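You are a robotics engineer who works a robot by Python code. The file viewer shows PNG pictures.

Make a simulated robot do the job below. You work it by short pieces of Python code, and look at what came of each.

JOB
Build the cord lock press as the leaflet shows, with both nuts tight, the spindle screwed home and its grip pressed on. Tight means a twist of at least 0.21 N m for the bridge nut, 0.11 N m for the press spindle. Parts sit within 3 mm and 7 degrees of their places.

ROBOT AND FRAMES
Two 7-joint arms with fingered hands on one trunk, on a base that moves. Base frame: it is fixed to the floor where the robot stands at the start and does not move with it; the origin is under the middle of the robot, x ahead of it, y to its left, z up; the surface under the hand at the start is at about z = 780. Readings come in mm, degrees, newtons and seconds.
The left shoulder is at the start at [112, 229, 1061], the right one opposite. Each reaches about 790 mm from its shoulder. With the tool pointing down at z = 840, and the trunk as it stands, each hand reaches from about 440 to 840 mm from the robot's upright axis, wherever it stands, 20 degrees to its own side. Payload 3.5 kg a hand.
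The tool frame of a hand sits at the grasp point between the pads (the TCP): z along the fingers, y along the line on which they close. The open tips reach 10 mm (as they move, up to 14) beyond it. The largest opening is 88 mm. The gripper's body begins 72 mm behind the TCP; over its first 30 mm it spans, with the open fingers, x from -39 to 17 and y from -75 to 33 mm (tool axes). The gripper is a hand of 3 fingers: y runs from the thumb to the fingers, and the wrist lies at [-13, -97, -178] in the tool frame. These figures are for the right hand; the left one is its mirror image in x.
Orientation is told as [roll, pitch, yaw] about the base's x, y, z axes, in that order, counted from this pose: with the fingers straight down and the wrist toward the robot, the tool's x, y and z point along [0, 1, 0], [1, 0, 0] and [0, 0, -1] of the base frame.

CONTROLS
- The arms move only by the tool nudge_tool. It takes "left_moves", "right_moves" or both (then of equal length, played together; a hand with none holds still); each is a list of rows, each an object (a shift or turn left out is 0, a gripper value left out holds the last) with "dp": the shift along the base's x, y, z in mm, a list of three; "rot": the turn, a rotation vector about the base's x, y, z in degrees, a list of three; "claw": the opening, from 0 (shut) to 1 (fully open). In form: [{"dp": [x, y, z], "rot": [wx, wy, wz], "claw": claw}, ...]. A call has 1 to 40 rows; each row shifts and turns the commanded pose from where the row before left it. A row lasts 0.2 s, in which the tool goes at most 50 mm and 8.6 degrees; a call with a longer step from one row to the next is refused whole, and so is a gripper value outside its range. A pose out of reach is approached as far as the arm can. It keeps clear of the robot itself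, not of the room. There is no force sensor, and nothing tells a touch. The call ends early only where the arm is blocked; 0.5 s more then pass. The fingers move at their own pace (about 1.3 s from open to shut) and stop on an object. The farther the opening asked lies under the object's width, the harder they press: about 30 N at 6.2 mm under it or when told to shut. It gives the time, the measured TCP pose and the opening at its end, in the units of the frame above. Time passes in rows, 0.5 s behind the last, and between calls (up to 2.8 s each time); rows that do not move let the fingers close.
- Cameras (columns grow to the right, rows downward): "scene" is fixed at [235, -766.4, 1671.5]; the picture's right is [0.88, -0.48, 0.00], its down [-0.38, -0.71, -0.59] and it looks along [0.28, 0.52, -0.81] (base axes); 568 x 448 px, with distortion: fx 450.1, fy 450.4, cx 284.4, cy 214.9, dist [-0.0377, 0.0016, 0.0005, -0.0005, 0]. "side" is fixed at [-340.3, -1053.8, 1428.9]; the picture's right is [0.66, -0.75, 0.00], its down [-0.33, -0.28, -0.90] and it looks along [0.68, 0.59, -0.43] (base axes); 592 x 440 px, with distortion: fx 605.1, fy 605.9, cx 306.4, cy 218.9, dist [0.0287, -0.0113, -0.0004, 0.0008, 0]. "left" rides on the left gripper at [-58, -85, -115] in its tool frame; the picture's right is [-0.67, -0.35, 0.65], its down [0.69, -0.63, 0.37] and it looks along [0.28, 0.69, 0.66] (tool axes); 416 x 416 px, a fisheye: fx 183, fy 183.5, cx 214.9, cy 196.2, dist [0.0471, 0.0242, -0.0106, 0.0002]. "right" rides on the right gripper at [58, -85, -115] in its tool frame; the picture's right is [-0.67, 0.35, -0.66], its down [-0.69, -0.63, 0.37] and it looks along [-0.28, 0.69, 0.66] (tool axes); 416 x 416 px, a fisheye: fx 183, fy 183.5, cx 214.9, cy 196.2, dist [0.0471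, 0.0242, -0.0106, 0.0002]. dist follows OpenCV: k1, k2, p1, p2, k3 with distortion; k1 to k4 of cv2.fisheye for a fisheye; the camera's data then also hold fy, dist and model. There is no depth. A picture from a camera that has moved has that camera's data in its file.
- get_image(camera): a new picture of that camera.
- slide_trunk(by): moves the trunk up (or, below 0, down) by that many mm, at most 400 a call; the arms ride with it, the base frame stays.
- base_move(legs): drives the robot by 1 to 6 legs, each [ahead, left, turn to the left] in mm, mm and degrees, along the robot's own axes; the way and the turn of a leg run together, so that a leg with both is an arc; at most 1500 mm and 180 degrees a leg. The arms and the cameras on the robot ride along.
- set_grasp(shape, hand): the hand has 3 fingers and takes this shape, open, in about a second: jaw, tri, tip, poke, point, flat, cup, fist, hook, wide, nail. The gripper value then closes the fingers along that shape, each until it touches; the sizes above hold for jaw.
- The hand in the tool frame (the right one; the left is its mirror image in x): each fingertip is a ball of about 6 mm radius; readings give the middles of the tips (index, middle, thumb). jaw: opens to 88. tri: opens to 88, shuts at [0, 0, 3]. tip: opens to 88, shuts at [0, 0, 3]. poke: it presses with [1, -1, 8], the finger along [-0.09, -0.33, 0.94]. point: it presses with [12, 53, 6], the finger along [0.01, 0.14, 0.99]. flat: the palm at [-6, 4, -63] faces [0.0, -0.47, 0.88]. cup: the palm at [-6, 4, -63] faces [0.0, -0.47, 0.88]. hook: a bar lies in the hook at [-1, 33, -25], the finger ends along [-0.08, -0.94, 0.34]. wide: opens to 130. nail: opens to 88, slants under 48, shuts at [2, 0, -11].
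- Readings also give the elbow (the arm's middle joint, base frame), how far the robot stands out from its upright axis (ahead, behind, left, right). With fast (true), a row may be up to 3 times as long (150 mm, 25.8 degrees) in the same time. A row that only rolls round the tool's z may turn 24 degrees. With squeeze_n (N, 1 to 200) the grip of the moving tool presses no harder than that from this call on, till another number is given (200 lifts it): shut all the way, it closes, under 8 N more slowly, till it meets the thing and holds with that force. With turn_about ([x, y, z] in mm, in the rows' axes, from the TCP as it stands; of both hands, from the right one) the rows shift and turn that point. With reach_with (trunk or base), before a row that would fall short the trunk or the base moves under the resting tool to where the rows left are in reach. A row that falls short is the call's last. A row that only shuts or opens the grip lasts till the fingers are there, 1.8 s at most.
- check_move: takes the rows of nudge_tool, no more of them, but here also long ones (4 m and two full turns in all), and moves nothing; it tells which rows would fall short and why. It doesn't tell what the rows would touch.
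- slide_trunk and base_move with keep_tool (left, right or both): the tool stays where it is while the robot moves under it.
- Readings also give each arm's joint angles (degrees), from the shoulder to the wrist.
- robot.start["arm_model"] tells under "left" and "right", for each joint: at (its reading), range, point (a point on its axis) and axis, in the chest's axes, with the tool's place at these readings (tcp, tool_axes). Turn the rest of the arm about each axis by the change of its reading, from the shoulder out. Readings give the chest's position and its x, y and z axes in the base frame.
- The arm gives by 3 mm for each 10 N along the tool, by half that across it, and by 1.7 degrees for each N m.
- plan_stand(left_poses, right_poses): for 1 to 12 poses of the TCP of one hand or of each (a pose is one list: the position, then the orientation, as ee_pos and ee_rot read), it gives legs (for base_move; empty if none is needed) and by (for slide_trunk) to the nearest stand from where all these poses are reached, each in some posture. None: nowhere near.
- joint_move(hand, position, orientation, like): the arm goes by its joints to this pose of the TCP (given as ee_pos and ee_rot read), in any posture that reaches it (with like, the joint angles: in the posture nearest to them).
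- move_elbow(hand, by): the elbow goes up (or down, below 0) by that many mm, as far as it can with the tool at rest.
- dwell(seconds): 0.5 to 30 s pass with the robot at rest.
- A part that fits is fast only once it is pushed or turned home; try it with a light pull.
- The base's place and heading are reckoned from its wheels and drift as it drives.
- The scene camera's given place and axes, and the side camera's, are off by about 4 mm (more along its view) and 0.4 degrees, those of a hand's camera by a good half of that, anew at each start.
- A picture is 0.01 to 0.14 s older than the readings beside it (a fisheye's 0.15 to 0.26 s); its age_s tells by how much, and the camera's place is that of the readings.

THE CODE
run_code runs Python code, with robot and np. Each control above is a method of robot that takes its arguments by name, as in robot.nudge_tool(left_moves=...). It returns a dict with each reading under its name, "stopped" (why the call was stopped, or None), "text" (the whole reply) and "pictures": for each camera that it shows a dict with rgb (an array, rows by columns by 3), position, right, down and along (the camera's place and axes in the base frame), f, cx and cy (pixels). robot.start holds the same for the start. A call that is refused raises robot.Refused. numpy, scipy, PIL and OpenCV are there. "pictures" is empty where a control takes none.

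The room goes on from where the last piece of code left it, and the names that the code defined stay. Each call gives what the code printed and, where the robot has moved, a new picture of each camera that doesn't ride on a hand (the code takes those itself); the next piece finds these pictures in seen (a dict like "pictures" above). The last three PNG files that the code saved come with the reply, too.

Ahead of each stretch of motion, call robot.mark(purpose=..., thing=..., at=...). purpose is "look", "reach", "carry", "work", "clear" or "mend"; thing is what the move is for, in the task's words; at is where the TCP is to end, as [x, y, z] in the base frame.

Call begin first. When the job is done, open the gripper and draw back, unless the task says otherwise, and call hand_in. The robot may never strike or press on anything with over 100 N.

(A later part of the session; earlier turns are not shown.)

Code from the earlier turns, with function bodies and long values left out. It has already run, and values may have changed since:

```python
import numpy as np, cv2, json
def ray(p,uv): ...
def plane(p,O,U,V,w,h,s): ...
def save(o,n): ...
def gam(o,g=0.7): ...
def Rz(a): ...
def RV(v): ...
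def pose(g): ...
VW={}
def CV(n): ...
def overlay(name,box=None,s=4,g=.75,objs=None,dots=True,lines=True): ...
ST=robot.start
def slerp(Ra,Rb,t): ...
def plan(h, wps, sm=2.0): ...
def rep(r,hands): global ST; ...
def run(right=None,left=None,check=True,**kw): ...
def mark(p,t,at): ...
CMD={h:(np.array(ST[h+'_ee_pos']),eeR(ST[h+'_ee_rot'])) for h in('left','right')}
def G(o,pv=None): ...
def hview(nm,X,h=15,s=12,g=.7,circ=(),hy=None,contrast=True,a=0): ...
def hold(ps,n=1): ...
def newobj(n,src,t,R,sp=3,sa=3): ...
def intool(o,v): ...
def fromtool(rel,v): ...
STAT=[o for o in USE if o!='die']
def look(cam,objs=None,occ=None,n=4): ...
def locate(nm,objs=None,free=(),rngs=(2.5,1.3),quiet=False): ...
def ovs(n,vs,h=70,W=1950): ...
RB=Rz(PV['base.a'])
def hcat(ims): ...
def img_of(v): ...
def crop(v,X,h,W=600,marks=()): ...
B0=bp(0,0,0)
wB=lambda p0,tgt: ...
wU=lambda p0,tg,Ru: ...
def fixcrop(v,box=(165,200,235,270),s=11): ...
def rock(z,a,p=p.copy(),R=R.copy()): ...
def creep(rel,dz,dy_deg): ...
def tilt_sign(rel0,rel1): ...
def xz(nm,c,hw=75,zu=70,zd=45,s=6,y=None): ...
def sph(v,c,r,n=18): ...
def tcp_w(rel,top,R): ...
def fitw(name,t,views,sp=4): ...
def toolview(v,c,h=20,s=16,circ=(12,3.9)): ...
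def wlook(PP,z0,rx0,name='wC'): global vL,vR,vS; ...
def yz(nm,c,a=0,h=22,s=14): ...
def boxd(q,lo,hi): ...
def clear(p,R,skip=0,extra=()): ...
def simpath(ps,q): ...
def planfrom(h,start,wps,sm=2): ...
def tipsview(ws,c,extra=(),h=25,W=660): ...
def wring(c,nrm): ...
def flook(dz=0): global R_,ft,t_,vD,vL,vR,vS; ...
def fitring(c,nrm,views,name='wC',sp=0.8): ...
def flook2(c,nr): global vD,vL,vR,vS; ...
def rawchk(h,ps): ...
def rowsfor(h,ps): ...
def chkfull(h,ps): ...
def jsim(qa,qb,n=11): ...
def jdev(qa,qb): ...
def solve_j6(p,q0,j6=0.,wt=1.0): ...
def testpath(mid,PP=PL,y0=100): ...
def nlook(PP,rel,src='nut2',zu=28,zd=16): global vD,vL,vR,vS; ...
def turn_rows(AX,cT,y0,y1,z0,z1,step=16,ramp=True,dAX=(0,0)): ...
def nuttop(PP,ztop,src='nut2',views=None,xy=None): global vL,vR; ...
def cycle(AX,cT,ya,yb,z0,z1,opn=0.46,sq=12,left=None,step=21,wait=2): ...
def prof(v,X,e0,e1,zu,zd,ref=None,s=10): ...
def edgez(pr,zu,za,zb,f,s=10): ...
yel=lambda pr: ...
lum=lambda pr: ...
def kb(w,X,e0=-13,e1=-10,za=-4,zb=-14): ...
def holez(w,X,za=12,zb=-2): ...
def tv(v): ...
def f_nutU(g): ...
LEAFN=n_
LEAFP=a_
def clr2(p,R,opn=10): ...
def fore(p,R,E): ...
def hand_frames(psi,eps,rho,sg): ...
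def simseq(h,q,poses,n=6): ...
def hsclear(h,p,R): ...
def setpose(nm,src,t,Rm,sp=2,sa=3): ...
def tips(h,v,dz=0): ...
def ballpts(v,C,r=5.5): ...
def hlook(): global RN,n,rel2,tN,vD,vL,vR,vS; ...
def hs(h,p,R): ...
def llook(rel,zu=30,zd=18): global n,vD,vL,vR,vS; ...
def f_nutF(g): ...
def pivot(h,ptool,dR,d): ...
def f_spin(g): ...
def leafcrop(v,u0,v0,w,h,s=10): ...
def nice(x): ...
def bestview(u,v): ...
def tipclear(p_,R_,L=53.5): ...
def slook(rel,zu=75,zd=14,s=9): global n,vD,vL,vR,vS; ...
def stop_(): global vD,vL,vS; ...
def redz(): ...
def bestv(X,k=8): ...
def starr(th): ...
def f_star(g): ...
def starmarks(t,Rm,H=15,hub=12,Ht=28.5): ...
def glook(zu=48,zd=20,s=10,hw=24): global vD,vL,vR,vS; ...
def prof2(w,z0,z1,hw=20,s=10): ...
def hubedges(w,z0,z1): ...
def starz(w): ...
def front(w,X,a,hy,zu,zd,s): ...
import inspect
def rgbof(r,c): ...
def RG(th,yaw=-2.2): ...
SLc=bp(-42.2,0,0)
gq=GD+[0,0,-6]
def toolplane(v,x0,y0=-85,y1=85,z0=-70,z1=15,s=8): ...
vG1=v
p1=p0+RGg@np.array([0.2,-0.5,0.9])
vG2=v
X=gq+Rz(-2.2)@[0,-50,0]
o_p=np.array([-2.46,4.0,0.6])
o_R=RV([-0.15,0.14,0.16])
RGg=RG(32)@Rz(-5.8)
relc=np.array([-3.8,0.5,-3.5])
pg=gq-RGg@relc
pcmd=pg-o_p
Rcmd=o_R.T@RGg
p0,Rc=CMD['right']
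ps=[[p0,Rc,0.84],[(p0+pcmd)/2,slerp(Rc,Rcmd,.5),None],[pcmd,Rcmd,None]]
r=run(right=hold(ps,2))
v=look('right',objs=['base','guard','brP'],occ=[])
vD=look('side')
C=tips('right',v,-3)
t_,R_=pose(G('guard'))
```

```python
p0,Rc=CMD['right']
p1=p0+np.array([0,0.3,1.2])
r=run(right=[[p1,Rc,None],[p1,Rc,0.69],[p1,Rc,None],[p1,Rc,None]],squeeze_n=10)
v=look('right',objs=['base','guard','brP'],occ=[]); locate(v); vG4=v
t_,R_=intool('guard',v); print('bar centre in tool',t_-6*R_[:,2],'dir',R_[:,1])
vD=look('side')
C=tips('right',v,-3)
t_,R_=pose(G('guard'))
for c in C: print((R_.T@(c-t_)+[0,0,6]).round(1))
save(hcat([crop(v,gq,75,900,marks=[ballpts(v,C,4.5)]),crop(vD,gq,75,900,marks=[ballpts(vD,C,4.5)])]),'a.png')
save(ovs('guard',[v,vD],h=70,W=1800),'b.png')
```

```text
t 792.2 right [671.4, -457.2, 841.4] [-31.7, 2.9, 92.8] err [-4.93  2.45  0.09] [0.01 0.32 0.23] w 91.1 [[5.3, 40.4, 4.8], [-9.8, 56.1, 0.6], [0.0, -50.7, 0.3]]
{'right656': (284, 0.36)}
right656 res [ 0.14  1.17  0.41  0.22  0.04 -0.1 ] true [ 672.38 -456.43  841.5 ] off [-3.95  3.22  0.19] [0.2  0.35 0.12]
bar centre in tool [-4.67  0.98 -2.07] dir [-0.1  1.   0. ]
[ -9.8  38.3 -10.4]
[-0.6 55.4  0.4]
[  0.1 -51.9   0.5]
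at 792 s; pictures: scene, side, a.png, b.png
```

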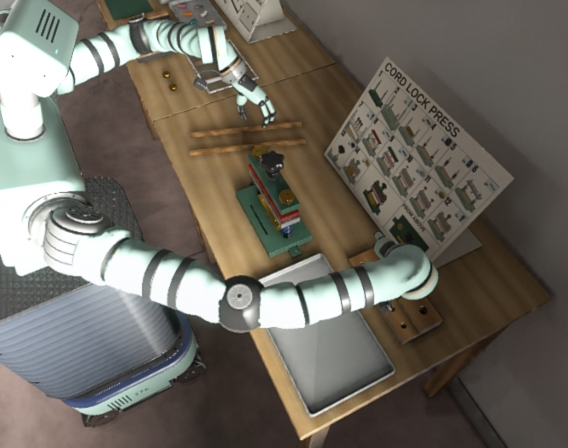

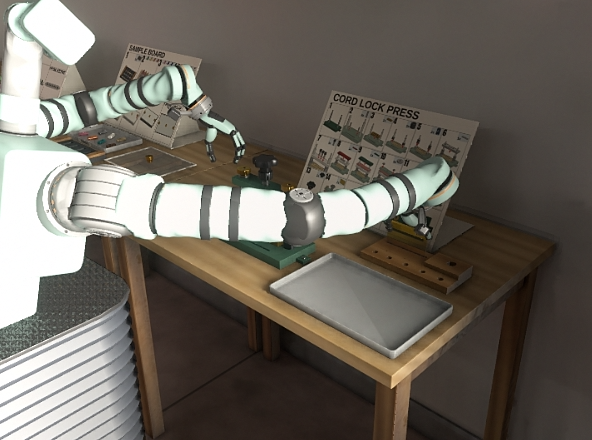

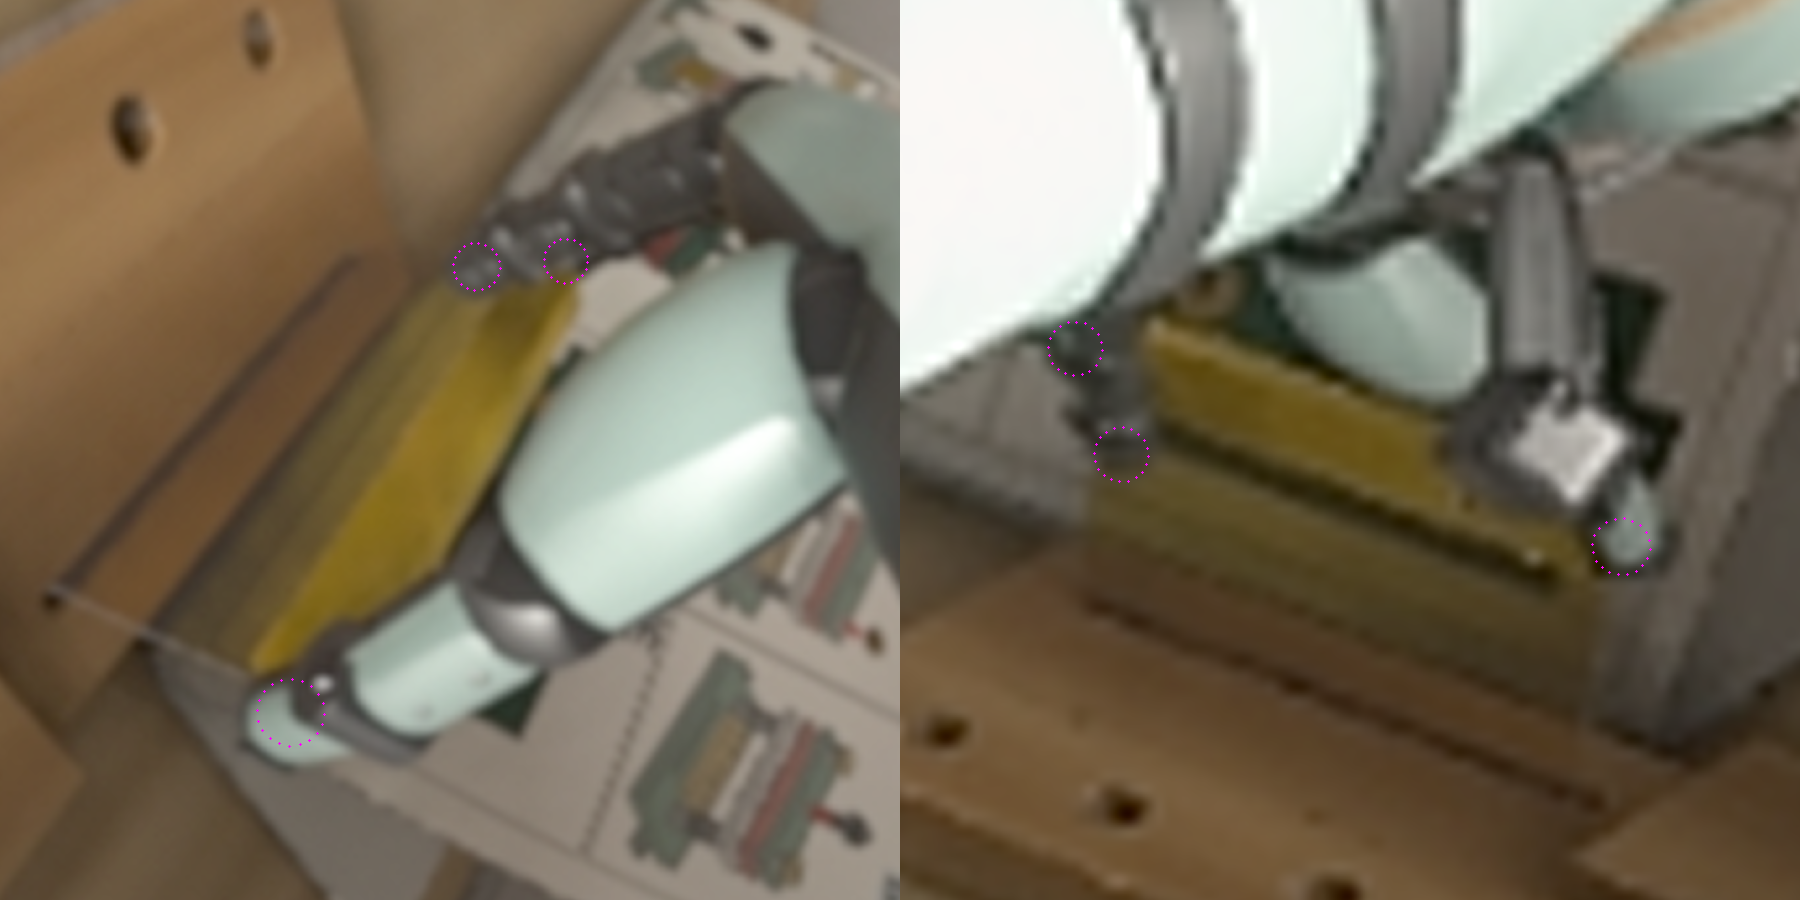

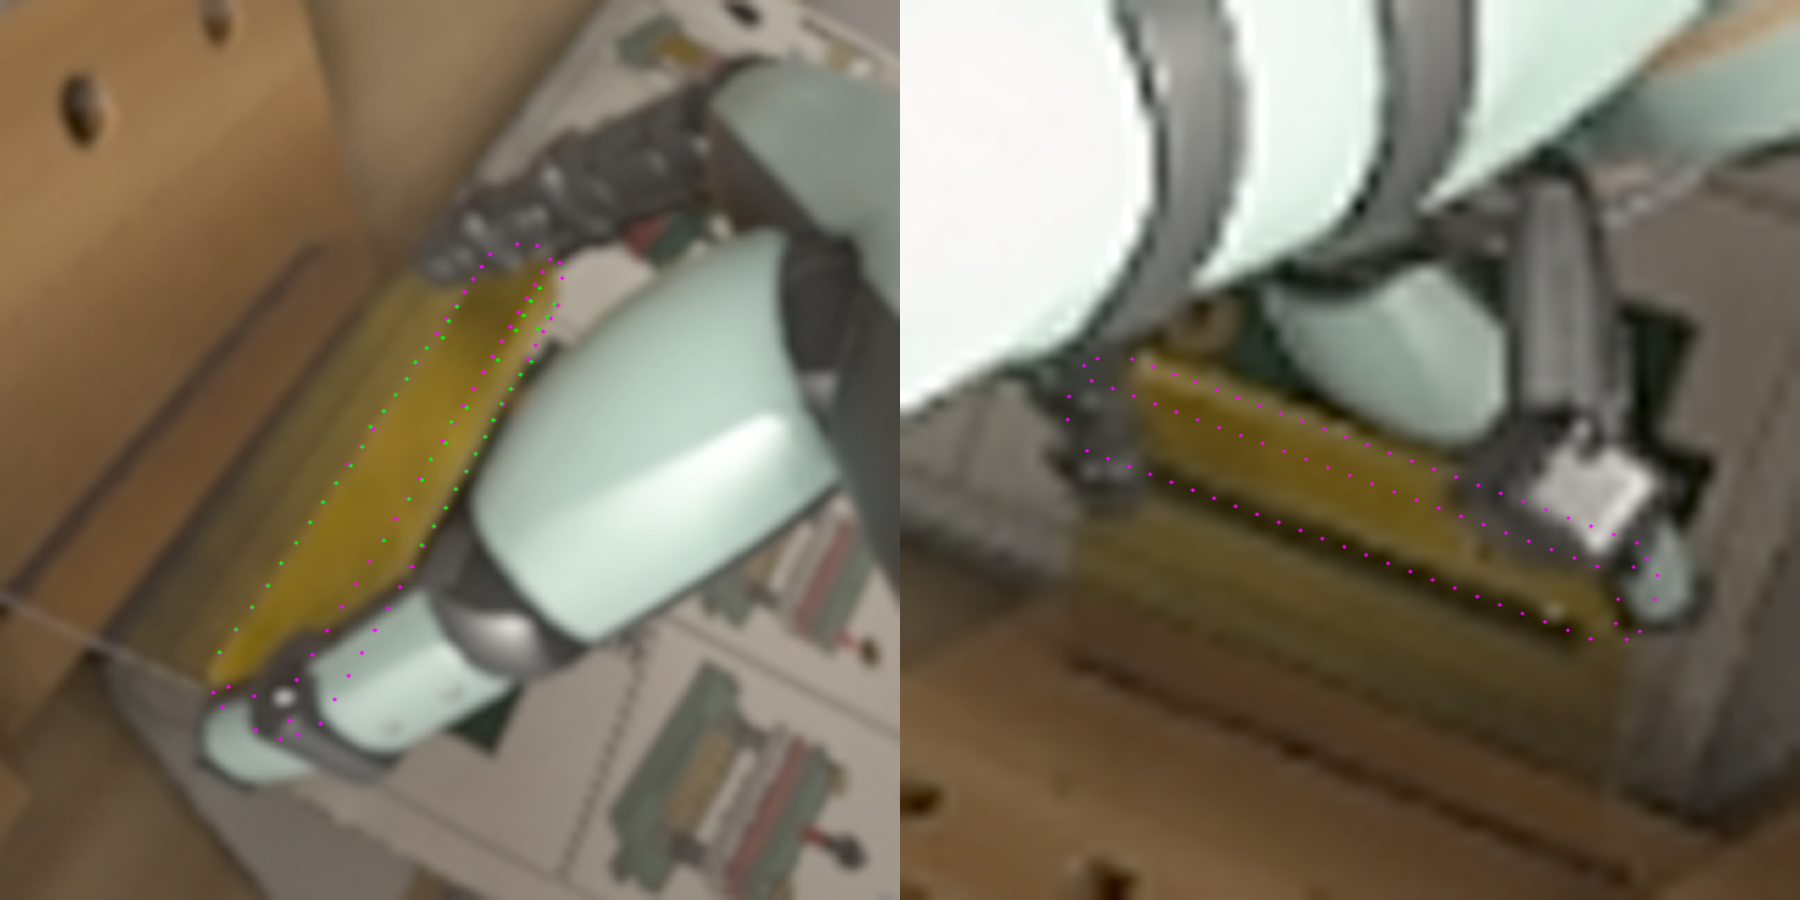

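```python
relG=intool('guard',vG4); print(relG[0])
if 'guard' in STAT: STAT.remove('guard')
p0,Rc=CMD['right']
mark('carry','guard',(SLc+[0,0,42]).round(0).tolist())
r=run(right=hold([[p0+[0,0,2],Rc,None],[p0+[0,0,5],Rc,None],[p0+[0,0,8],Rc,None]],2))
v=look('right',objs=['base','brP'],occ=[]); locate(v); vG5=v
t_,R_=fromtool(relG,v); newobj('gd','guard',t_,R_)
vD=look('side')
save(ovs('gd',[v,vD],h=70,W=1800),'b.png')
d=cv2.absdiff(img_of(v).astype(np.uint8),img_of(vG4).astype(np.uint8))
a=np.hstack([cv2.resize(img_of(w)[150:330,90:290].astype(np.uint8),None,fx=4.5,fy=4.5,interpolation=cv2.INTER_CUBIC) for w in (vG4,v)]); save(gam(a,.75),'a.png')
```

```text
[-7.82  0.7  -7.17]
t 793.7 right [671.9, -457.3, 848.5] [-31.7, 2.7, 92.7] err [-4.43  2.35 -0.81] [0.21 0.32 0.13] w 89.7 [[4.9, 42.4, 5.3], [-9.0, 53.7, 1.9], [0.0, -50.7, 0.3]]
{'right658': (259, 0.56)}
right658 res [-0.37  1.01  0.92  0.05 -0.24 -0.02] true [ 672.43 -456.29  848.92] off [-3.9   3.36 -0.4 ] [0.18 0.09 0.1 ]
at 794 s; pictures: scene, side, b.png, a.png
```

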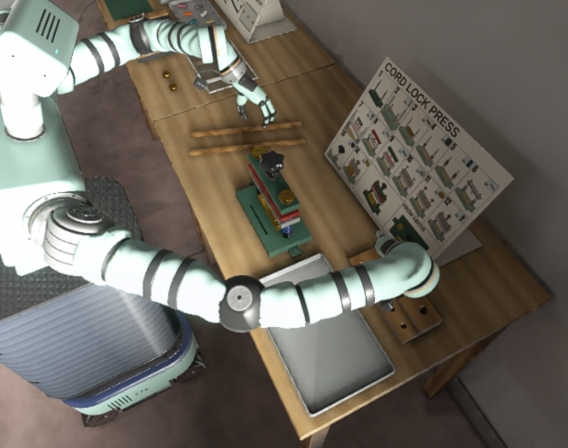

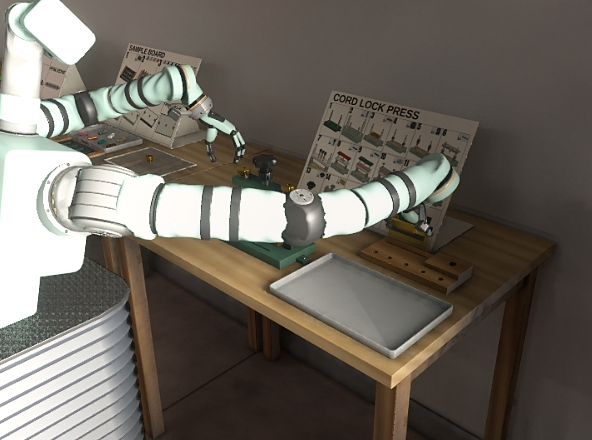

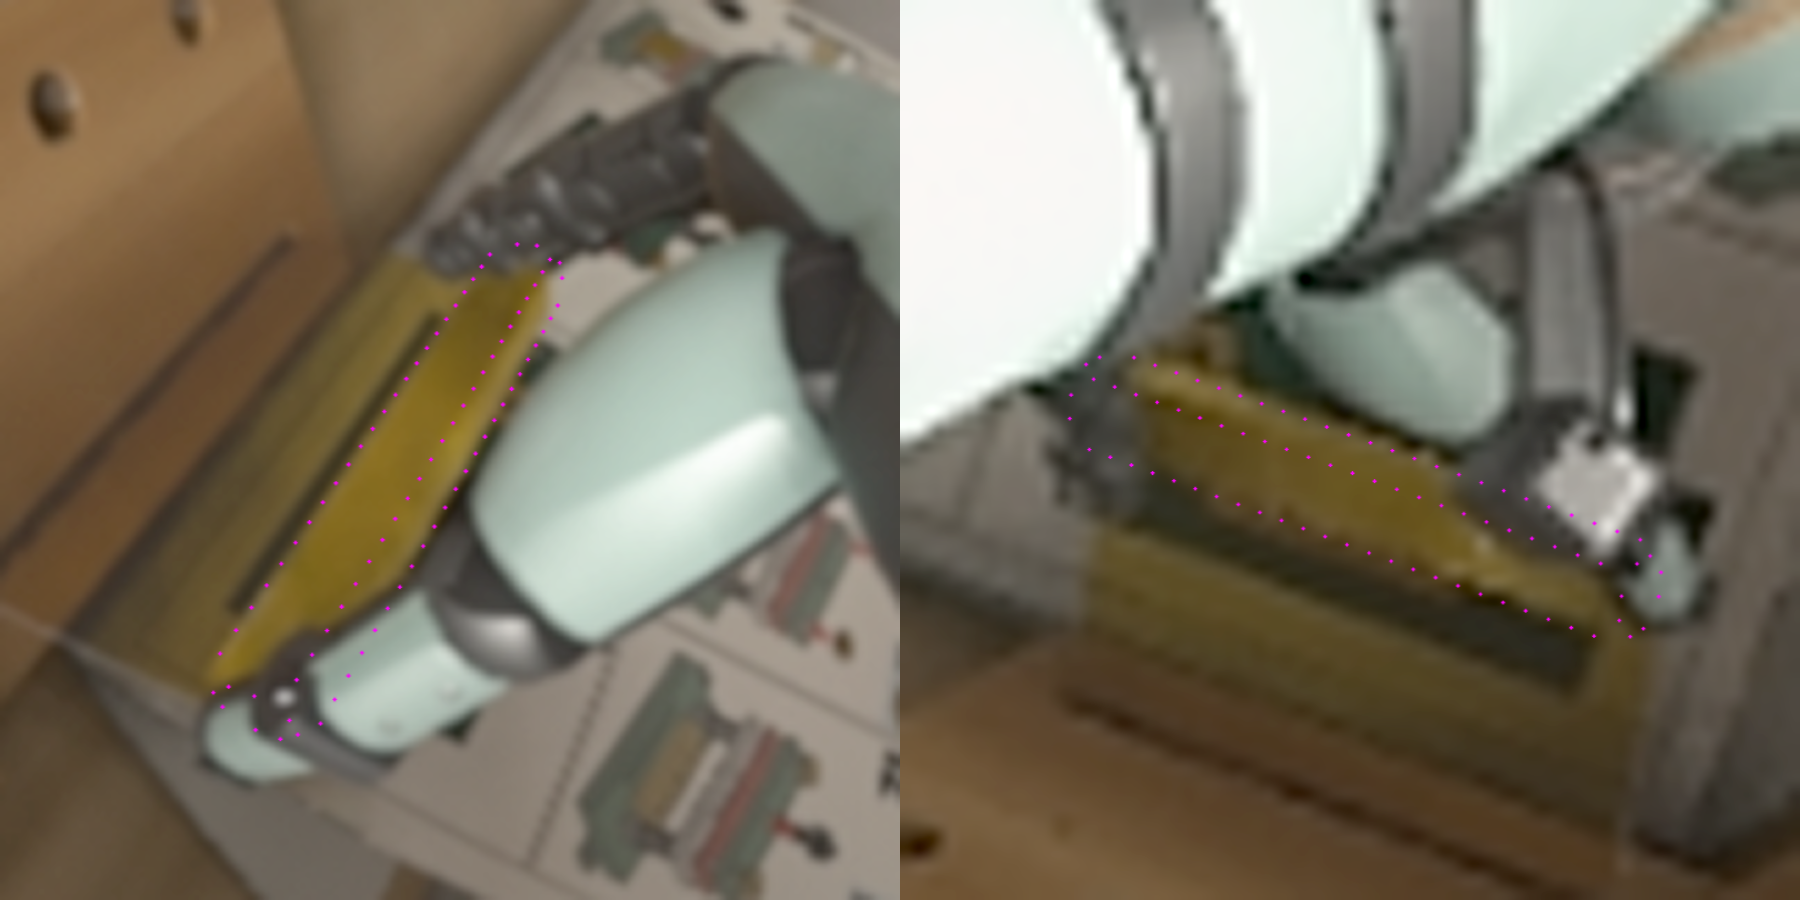

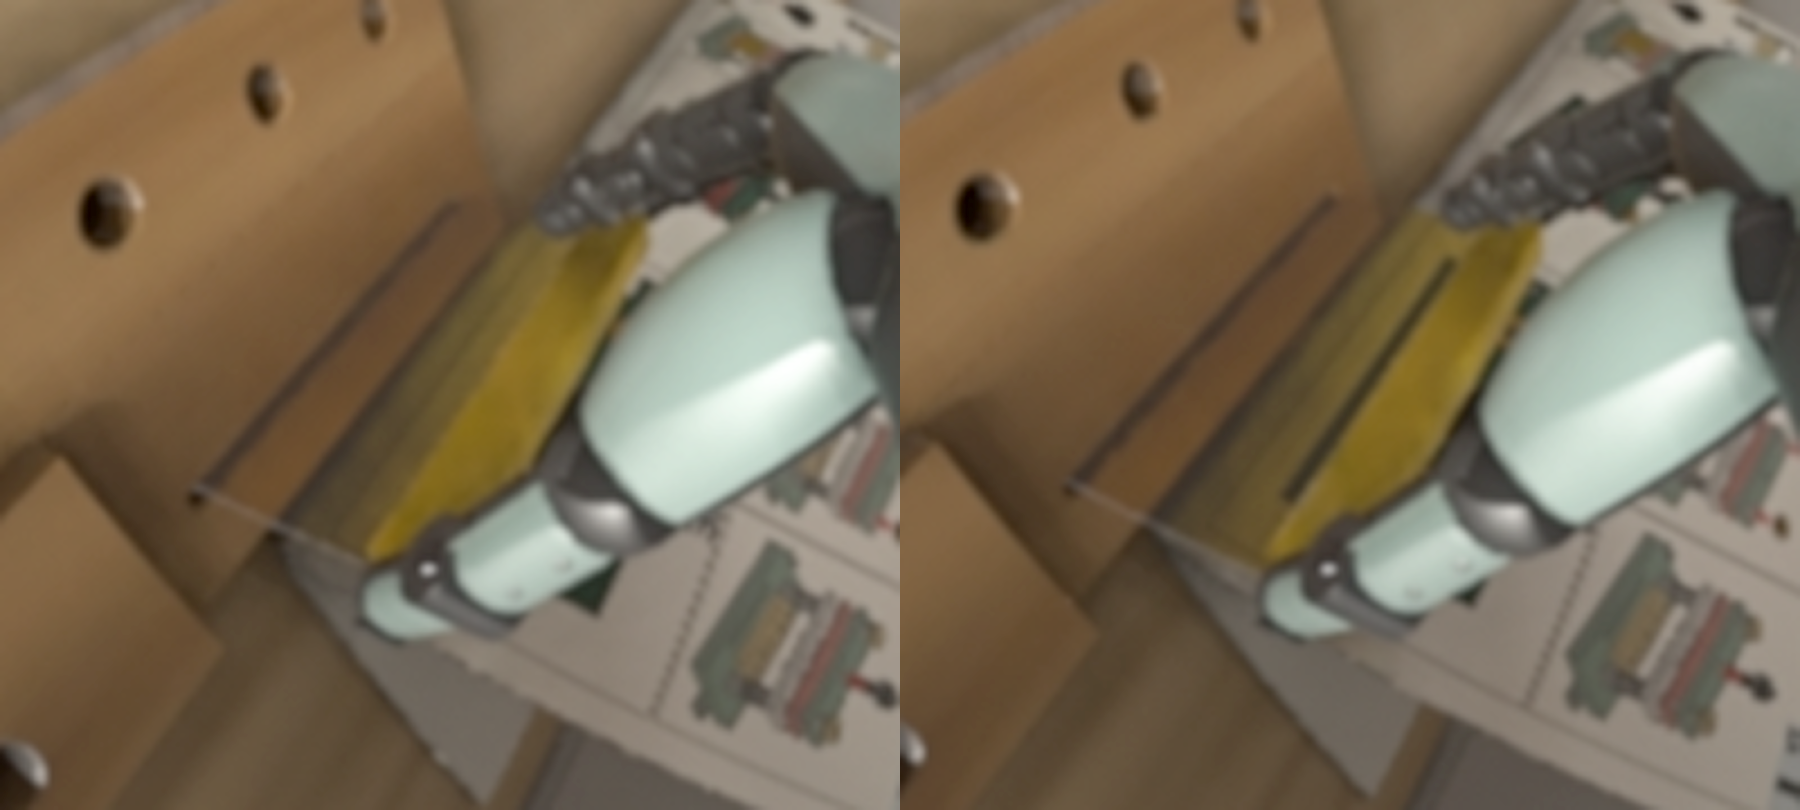

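```python
r=robot.dwell(seconds=1.5); rep(r,['right'])
v=look('right',objs=['base','brP'],occ=[]); locate(v); vG6=v
def zc(w,s=9,box=(195,295,135,245)): return cv2.resize(img_of(w)[box[0]:box[1],box[2]:box[3]].astype(np.float32),None,fx=s,fy=s,interpolation=cv2.INTER_CUBIC)
A,B_,C_=zc(vG4,5.5),zc(vG5,5.5),zc(v,5.5)
top=np.hstack([A,B_,C_]); bot=np.hstack([128+3*(B_-A),128+3*(C_-B_),128+0*A])
save(np.clip(np.vstack([top*1.3,bot]),0,255).astype(np.uint8),'a.png')
```

```text
t 795.2 right [671.9, -457.4, 848.2] [-31.6, 2.9, 92.7] err [-4.43  2.25 -1.11] [0.01 0.42 0.12] w 90.6 [[4.6, 44.1, 3.9], [-9.2, 53.1, 2.0], [0.1, -54.6, -0.4]]
{'right660': (260, 0.54)}
right660 res [ 0.38  1.32  0.69  0.11  0.   -0.03] true [ 673.2  -456.19  848.24] off [-3.13  3.46 -1.07] [0.13 0.38 0.1 ]
at 795 s; pictures: scene, side, a.png
```

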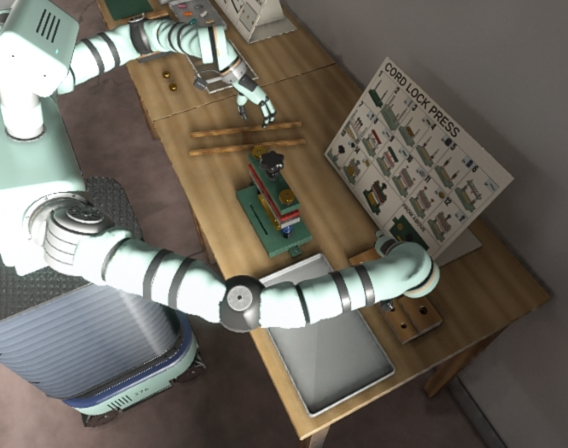

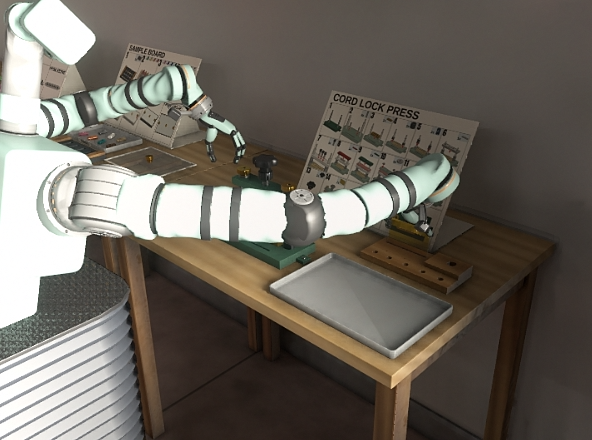

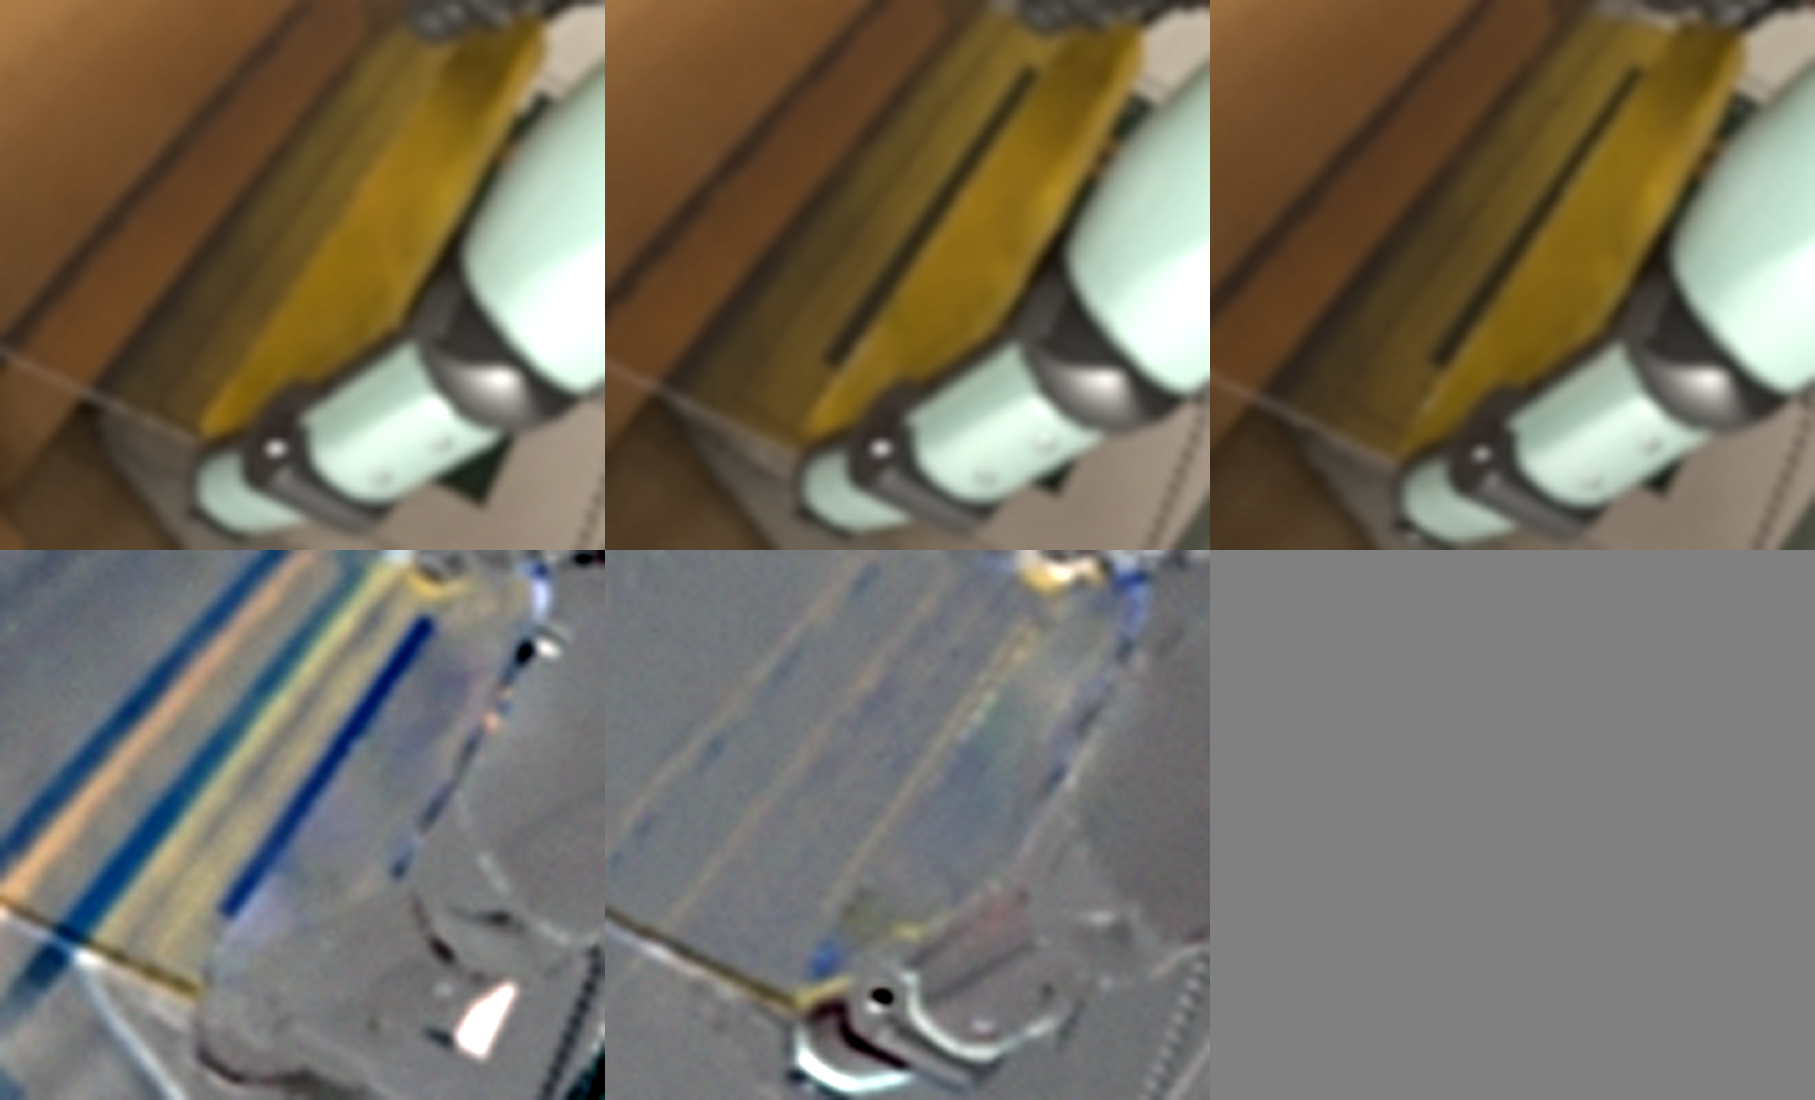

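```python
p0,Rc=CMD['right']
relG2=(relG[0]+np.array([0.3,-2.5,1.0]),relG[1])
o_p=np.array([-4.0,3.2,-0.6]); Rt=RGg
pT=SLc+[0,0,80]-Rt@relG2[0]; pTc=pT-o_p
print(p0,pTc)
zc_=pTc[2]
wps=[(np.array([p0[0],p0[1],zc_-2]),None,7),(np.array([p0[0]-40,p0[1]+8,zc_+2]),None,12),(np.array([490,-375,zc_+2]),None,22),(np.array([pTc[0]-12,-300,zc_+2]),None,16),(pTc+[-3,-25,0],None,12),(pTc,None,7)]
ps=hold(plan('right',wps,sm=1.5),3)
print(len(ps),chkfull('right',ps)[:300])
out=simpath(ps,np.array(ST['right_joint angles']))
Q=np.array([o[0] for o in out]); print(np.abs(np.diff(Q,axis=0)).max(1).round(0)); print(Q[-1].round(0), max(o[1] for o in out))
for p,R,c in ps:
    g=p+o_p+Rt@relG2[0]; print((RB.T@(g-B0)).round(0),end=' ')
```

```text
[ 676.33 -459.65  849.31] [ 474.24 -192.77  875.19]
35 every row is in reach
right fingertips at the last pose, as now bent (base frame): [[465.0, -146.0, 866.0], [476.0, -136.0, 875.0], [472.0, -244.0, 877.0]]
[ 1.  1.  1.  5.  7.  6.  7.  8.  8.  7.  6.  6.  6.  6. 12.  3.  3.  4.  4.  6.  8.  8.  8.  7.  6.  6.  4.  3.  3.  2.  1.  0.  0.  0.]
[ 56.  89. -36. 134. 102. -51. -30.] 0.15183020559311444
[ 170. -259.   57.] [ 170. -259.   63.] [ 170. -259.   69.] [ 169. -259.   76.] [ 161. -257.   79.] [ 150. -256.   80.] [ 138. -254.   81.] [ 124. -249.   82.] [ 105. -241.   82.] [  86. -231.   82.] [  66. -222.   82.] [  47. -213.   82.] [  28. -204.   82.] [   8. -195.   82.] [ -11. -185.   82.] [ -23. -173.   82.] [ -29. -158.   82.] [ -35. -144.   82.] [ -41. -130.   82.] [ -47. -115.   82.] [ -49. -102.   82.] [-49. -90.  82.] [-48. -79.  81.] [-47. -67.  81.] [-46. -55.  81.] [-46. -43.  80.] [-45. -32.  80.] [-44. -22.  80.] [-43. -15.  80.] [-43.  -8.  80.] [-42.  -2.  80.] [-42.   0.  80.] [-42.   0.  80.] [-42.   0.  80.] [-42.   0.  80.]
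at 795 s; pictures: scene, side
```

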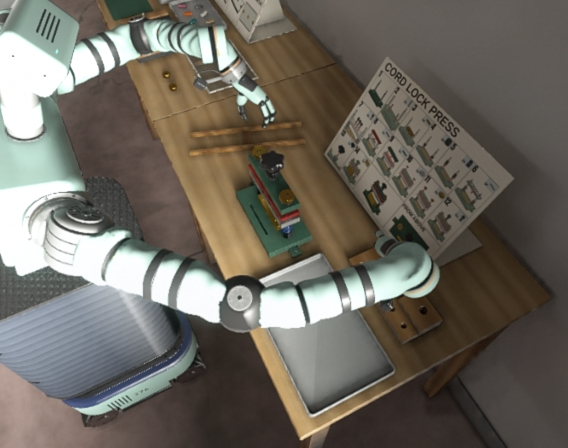

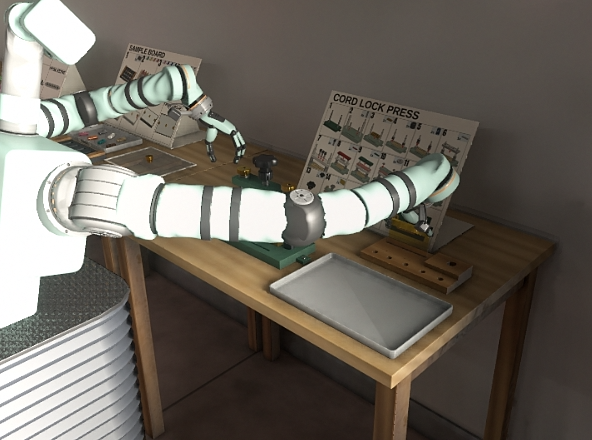

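```python
wps=[(np.array([p0[0],p0[1],zc_-1]),None,7),(np.array([p0[0]-40,p0[1]+6,zc_+2]),None,12),(np.array([500,-415,zc_+2]),None,22),(np.array([464,-375,zc_+2]),None,16),(np.array([pTc[0]-11,-290,zc_+2]),None,15),(pTc+[-4,-25,0],None,13),(pTc,None,7)]
ps=hold(plan('right',wps,sm=1.5),3)
t=chkfull('right',ps); print(len(ps),t[:30])
out=simpath(ps,np.array(ST['right_joint angles']))
Q=np.array([o[0] for o in out]); print(np.abs(np.diff(Q,axis=0)).max(1).round(0)); print(Q[-1].round(0), max(o[1] for o in out))
cl=[]
for p,R,c in ps:
    g=RB.T@(p+o_p+Rt@relG2[0]-B0); cl.append(min(boxd(g+[0,y,-6],(-22,-88,0),(22,88,125)) for y in (-50,0,50,62))-6)
print(np.round(cl,0))
if t.startswith('every') and len(ps)<=40 and min(cl)>12:
    mark('carry','guard',(pTc+[0,0,-30]).round(0).tolist())
    r=run(right=ps); print(ST['right_joint angles'])
    v=look('right',objs=['base','brP'],occ=[]); vL=look('left'); vD=look('side'); vS=look('scene')
    save(np.hstack([cv2.resize(gam(img_of(w).astype(np.uint8),.8),None,fx=2.3,fy=2.3,interpolation=cv2.INTER_CUBIC) for w in (v,vL)]),'a.png')
```

```text
37 every row is in reach
right fi
[ 1.  1.  1.  4.  7.  6.  6.  8.  7.  7.  6.  7. 29. 24.  6.  4.  3.  3.  3.  3.  3.  4.  4.  4.  4.  4.  4.  3.  3.  2.  2.  2.  1.  0.  0.  0.]
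[-24. 133.  30. 128. 132. -12. -67.] 0.11481460715685898
[178. 178. 178. 177. 172. 162. 152. 141. 124. 108.  93.  81.  73.  67.  59.  48.  39.  32.  24.  19.  19.  20.  21.  21.  21.  20.  19.  18.  18.  17.  16.
  15.  14.  14.  14.  14.  14.]
t 803.0 right [471.1, -188.9, 874.6] [-31.8, 3.1, 92.9] err [-3.14  3.87 -0.59] [-0.18  0.21  0.33] w 88.8 [[4.6, 46.1, 3.7], [-9.2, 51.4, 2.0], [0.5, -51.1, 0.9]]
[-21.6, 134.1, 28.8, 129.5, 129.7, -11.6, -64.6]
at 803 s; pictures: scene, side, a.png
```

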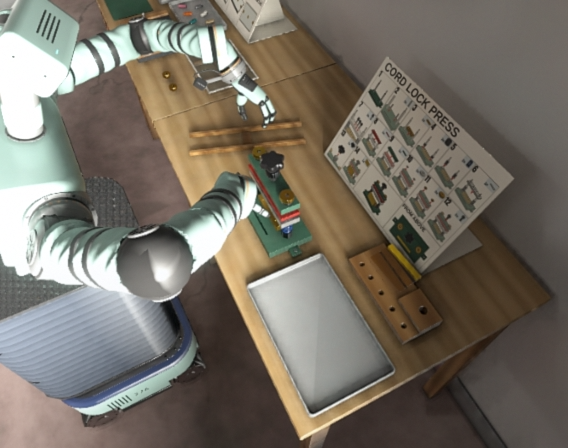

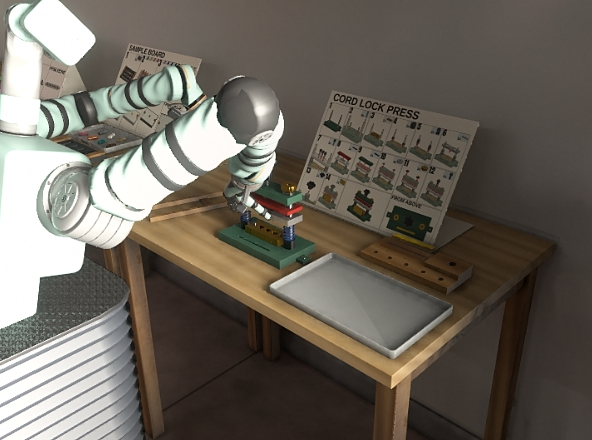

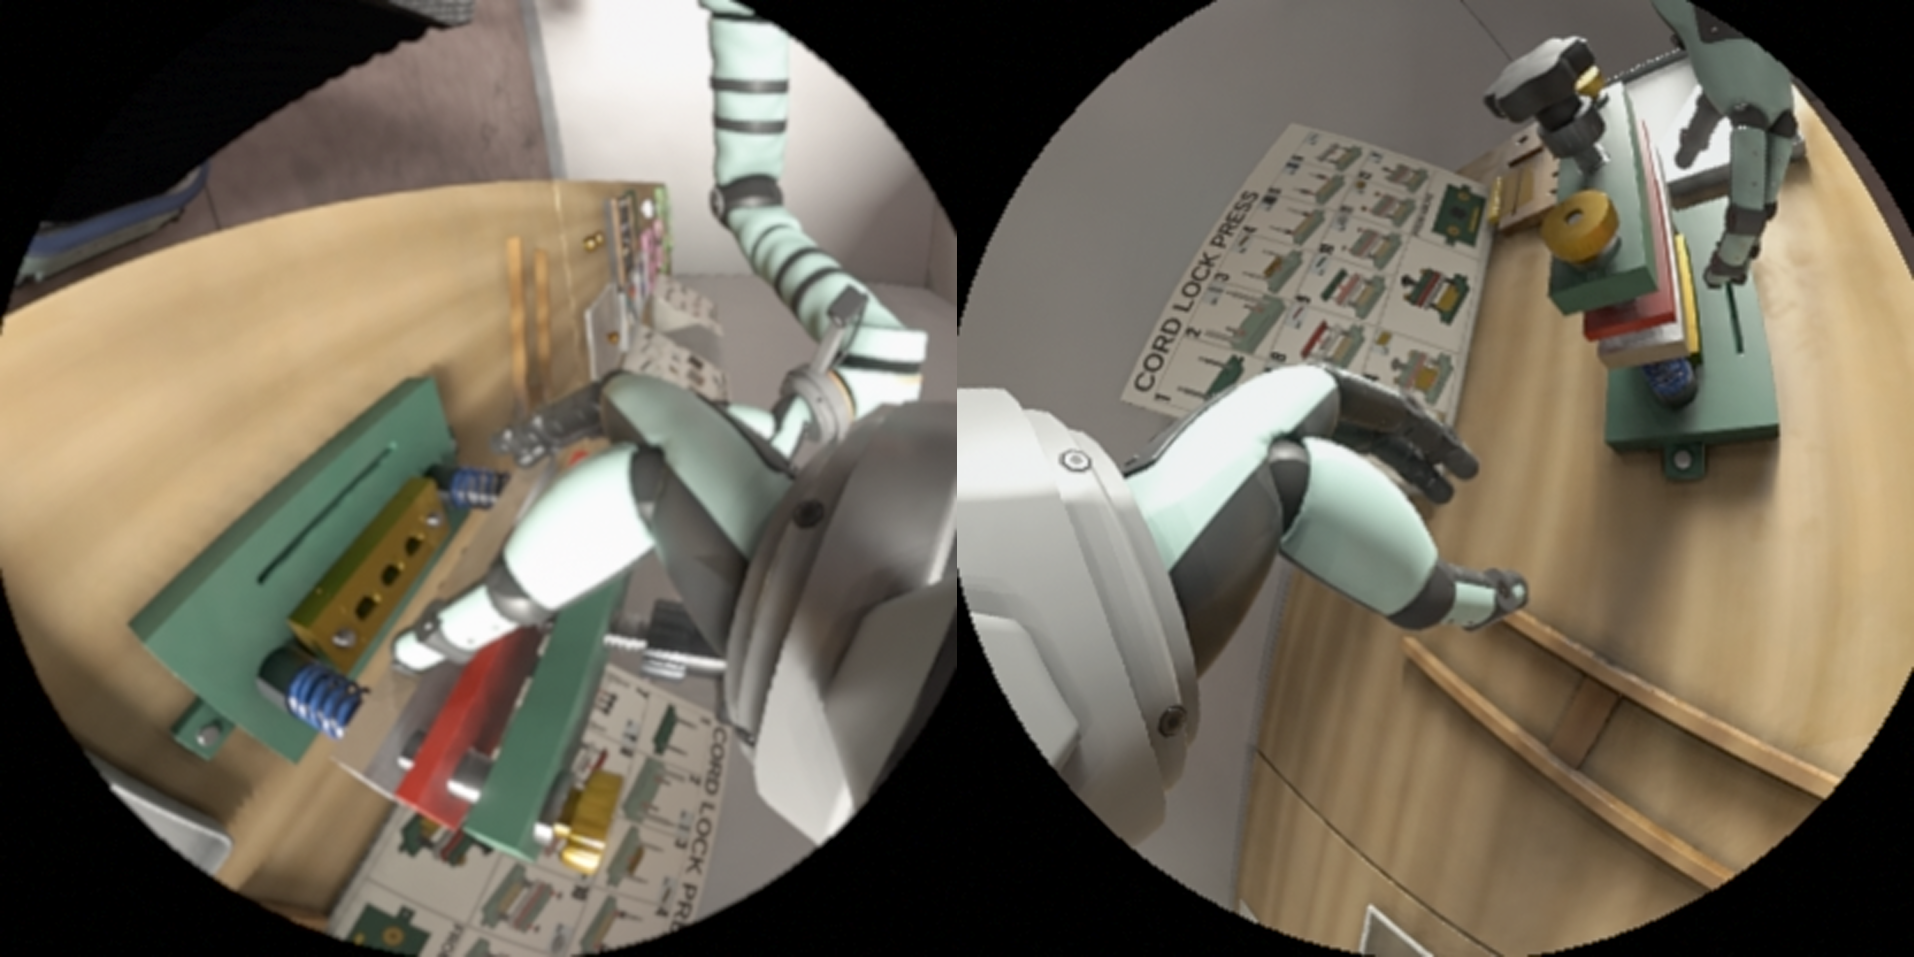

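```python
vS=look('scene',n=8); vD=look('side',n=8)
X=np.array([690,-455,805.])
save(hcat([crop(vS,X,95,950),crop(vD,X,95,950)]),'a.png')
locate(vL); save(crop(vL,X,95,800),'b.png')
```

```text
{'left662': (217, 0.13)}
left662 res [ 0.01  0.04  0.49  0.11 -0.01  0.17] true [562.89  -8.64 927.81] off [-1.11  1.36  2.81] [ 0.06  0.38 -0.08]
at 803 s; pictures: a.png, b.png
```

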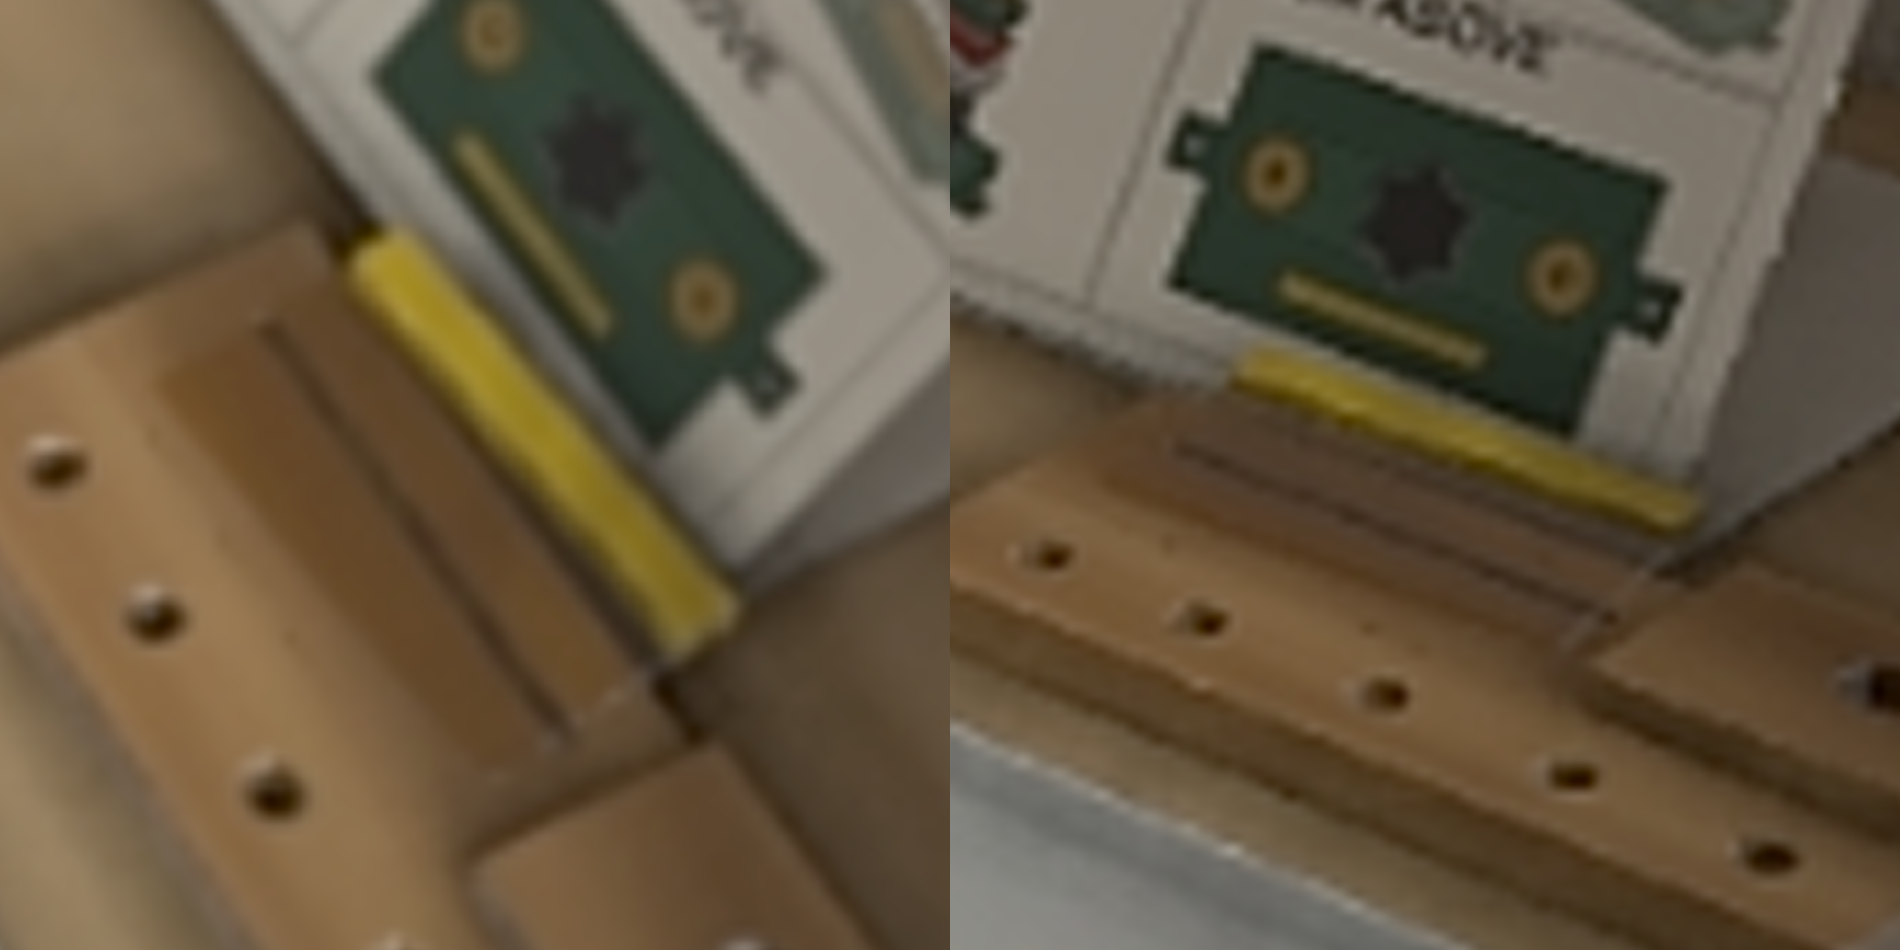

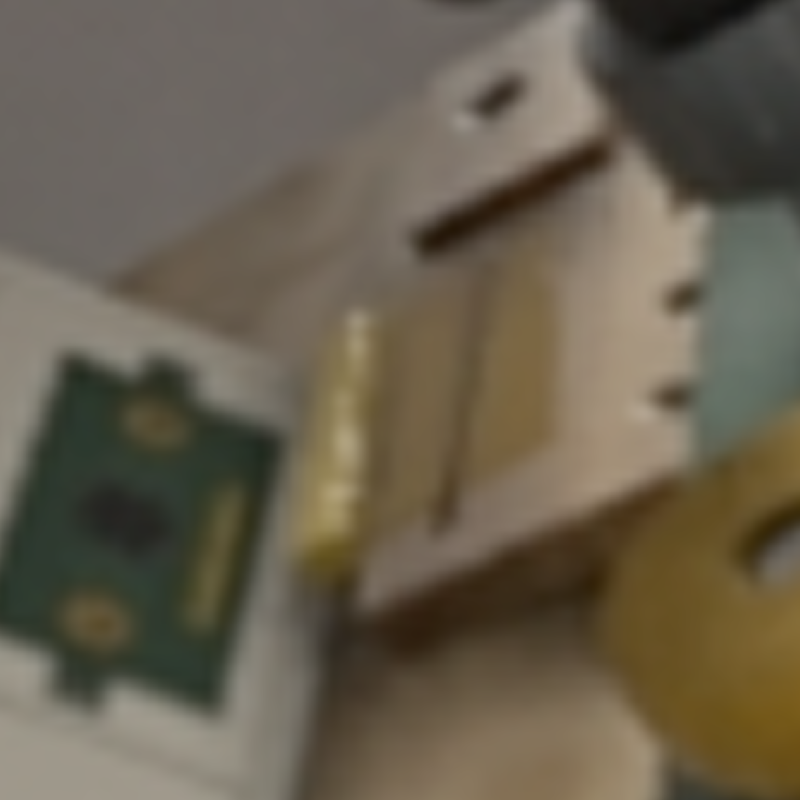

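```python
def unproj_z(v,uv,z):
    q=CV(v); d=ray(q,np.array(uv,float)); d=np.array(d).reshape(-1)[-3:] if not isinstance(d,tuple) else d[1]
    return q['position']+d*(z-q['position'][2])/d[2]
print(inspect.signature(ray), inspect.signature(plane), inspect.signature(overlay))
X=np.array([680,-460,801.])
def hgrid(v,X,h,hy,s,z):
    o=hview(v,[X[0],X[1],z],h=h,s=s,hy=hy)
    for x in range(int(X[0]-h),int(X[0]+h)+1):
        if x%10==0:
            for y in range(int(X[1]-hy),int(X[1]+hy)+1):
                if y%10==0: cv2.circle(o,(int((X[1]+hy-y)*s),int((X[0]+h-x)*s)),3 if (x%50==0 and y%50==0) else 1,(0,255,0),-1)
    return o
save(np.vstack([hgrid(vS,X,55,90,8,803),hgrid(vD,X,55,90,8,803)]),'a.png')
print(LEAFN,LEAFP)
```

```text
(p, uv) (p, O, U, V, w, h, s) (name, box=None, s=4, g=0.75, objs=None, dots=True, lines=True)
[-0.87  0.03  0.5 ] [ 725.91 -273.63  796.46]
at 803 s; pictures: a.png
```

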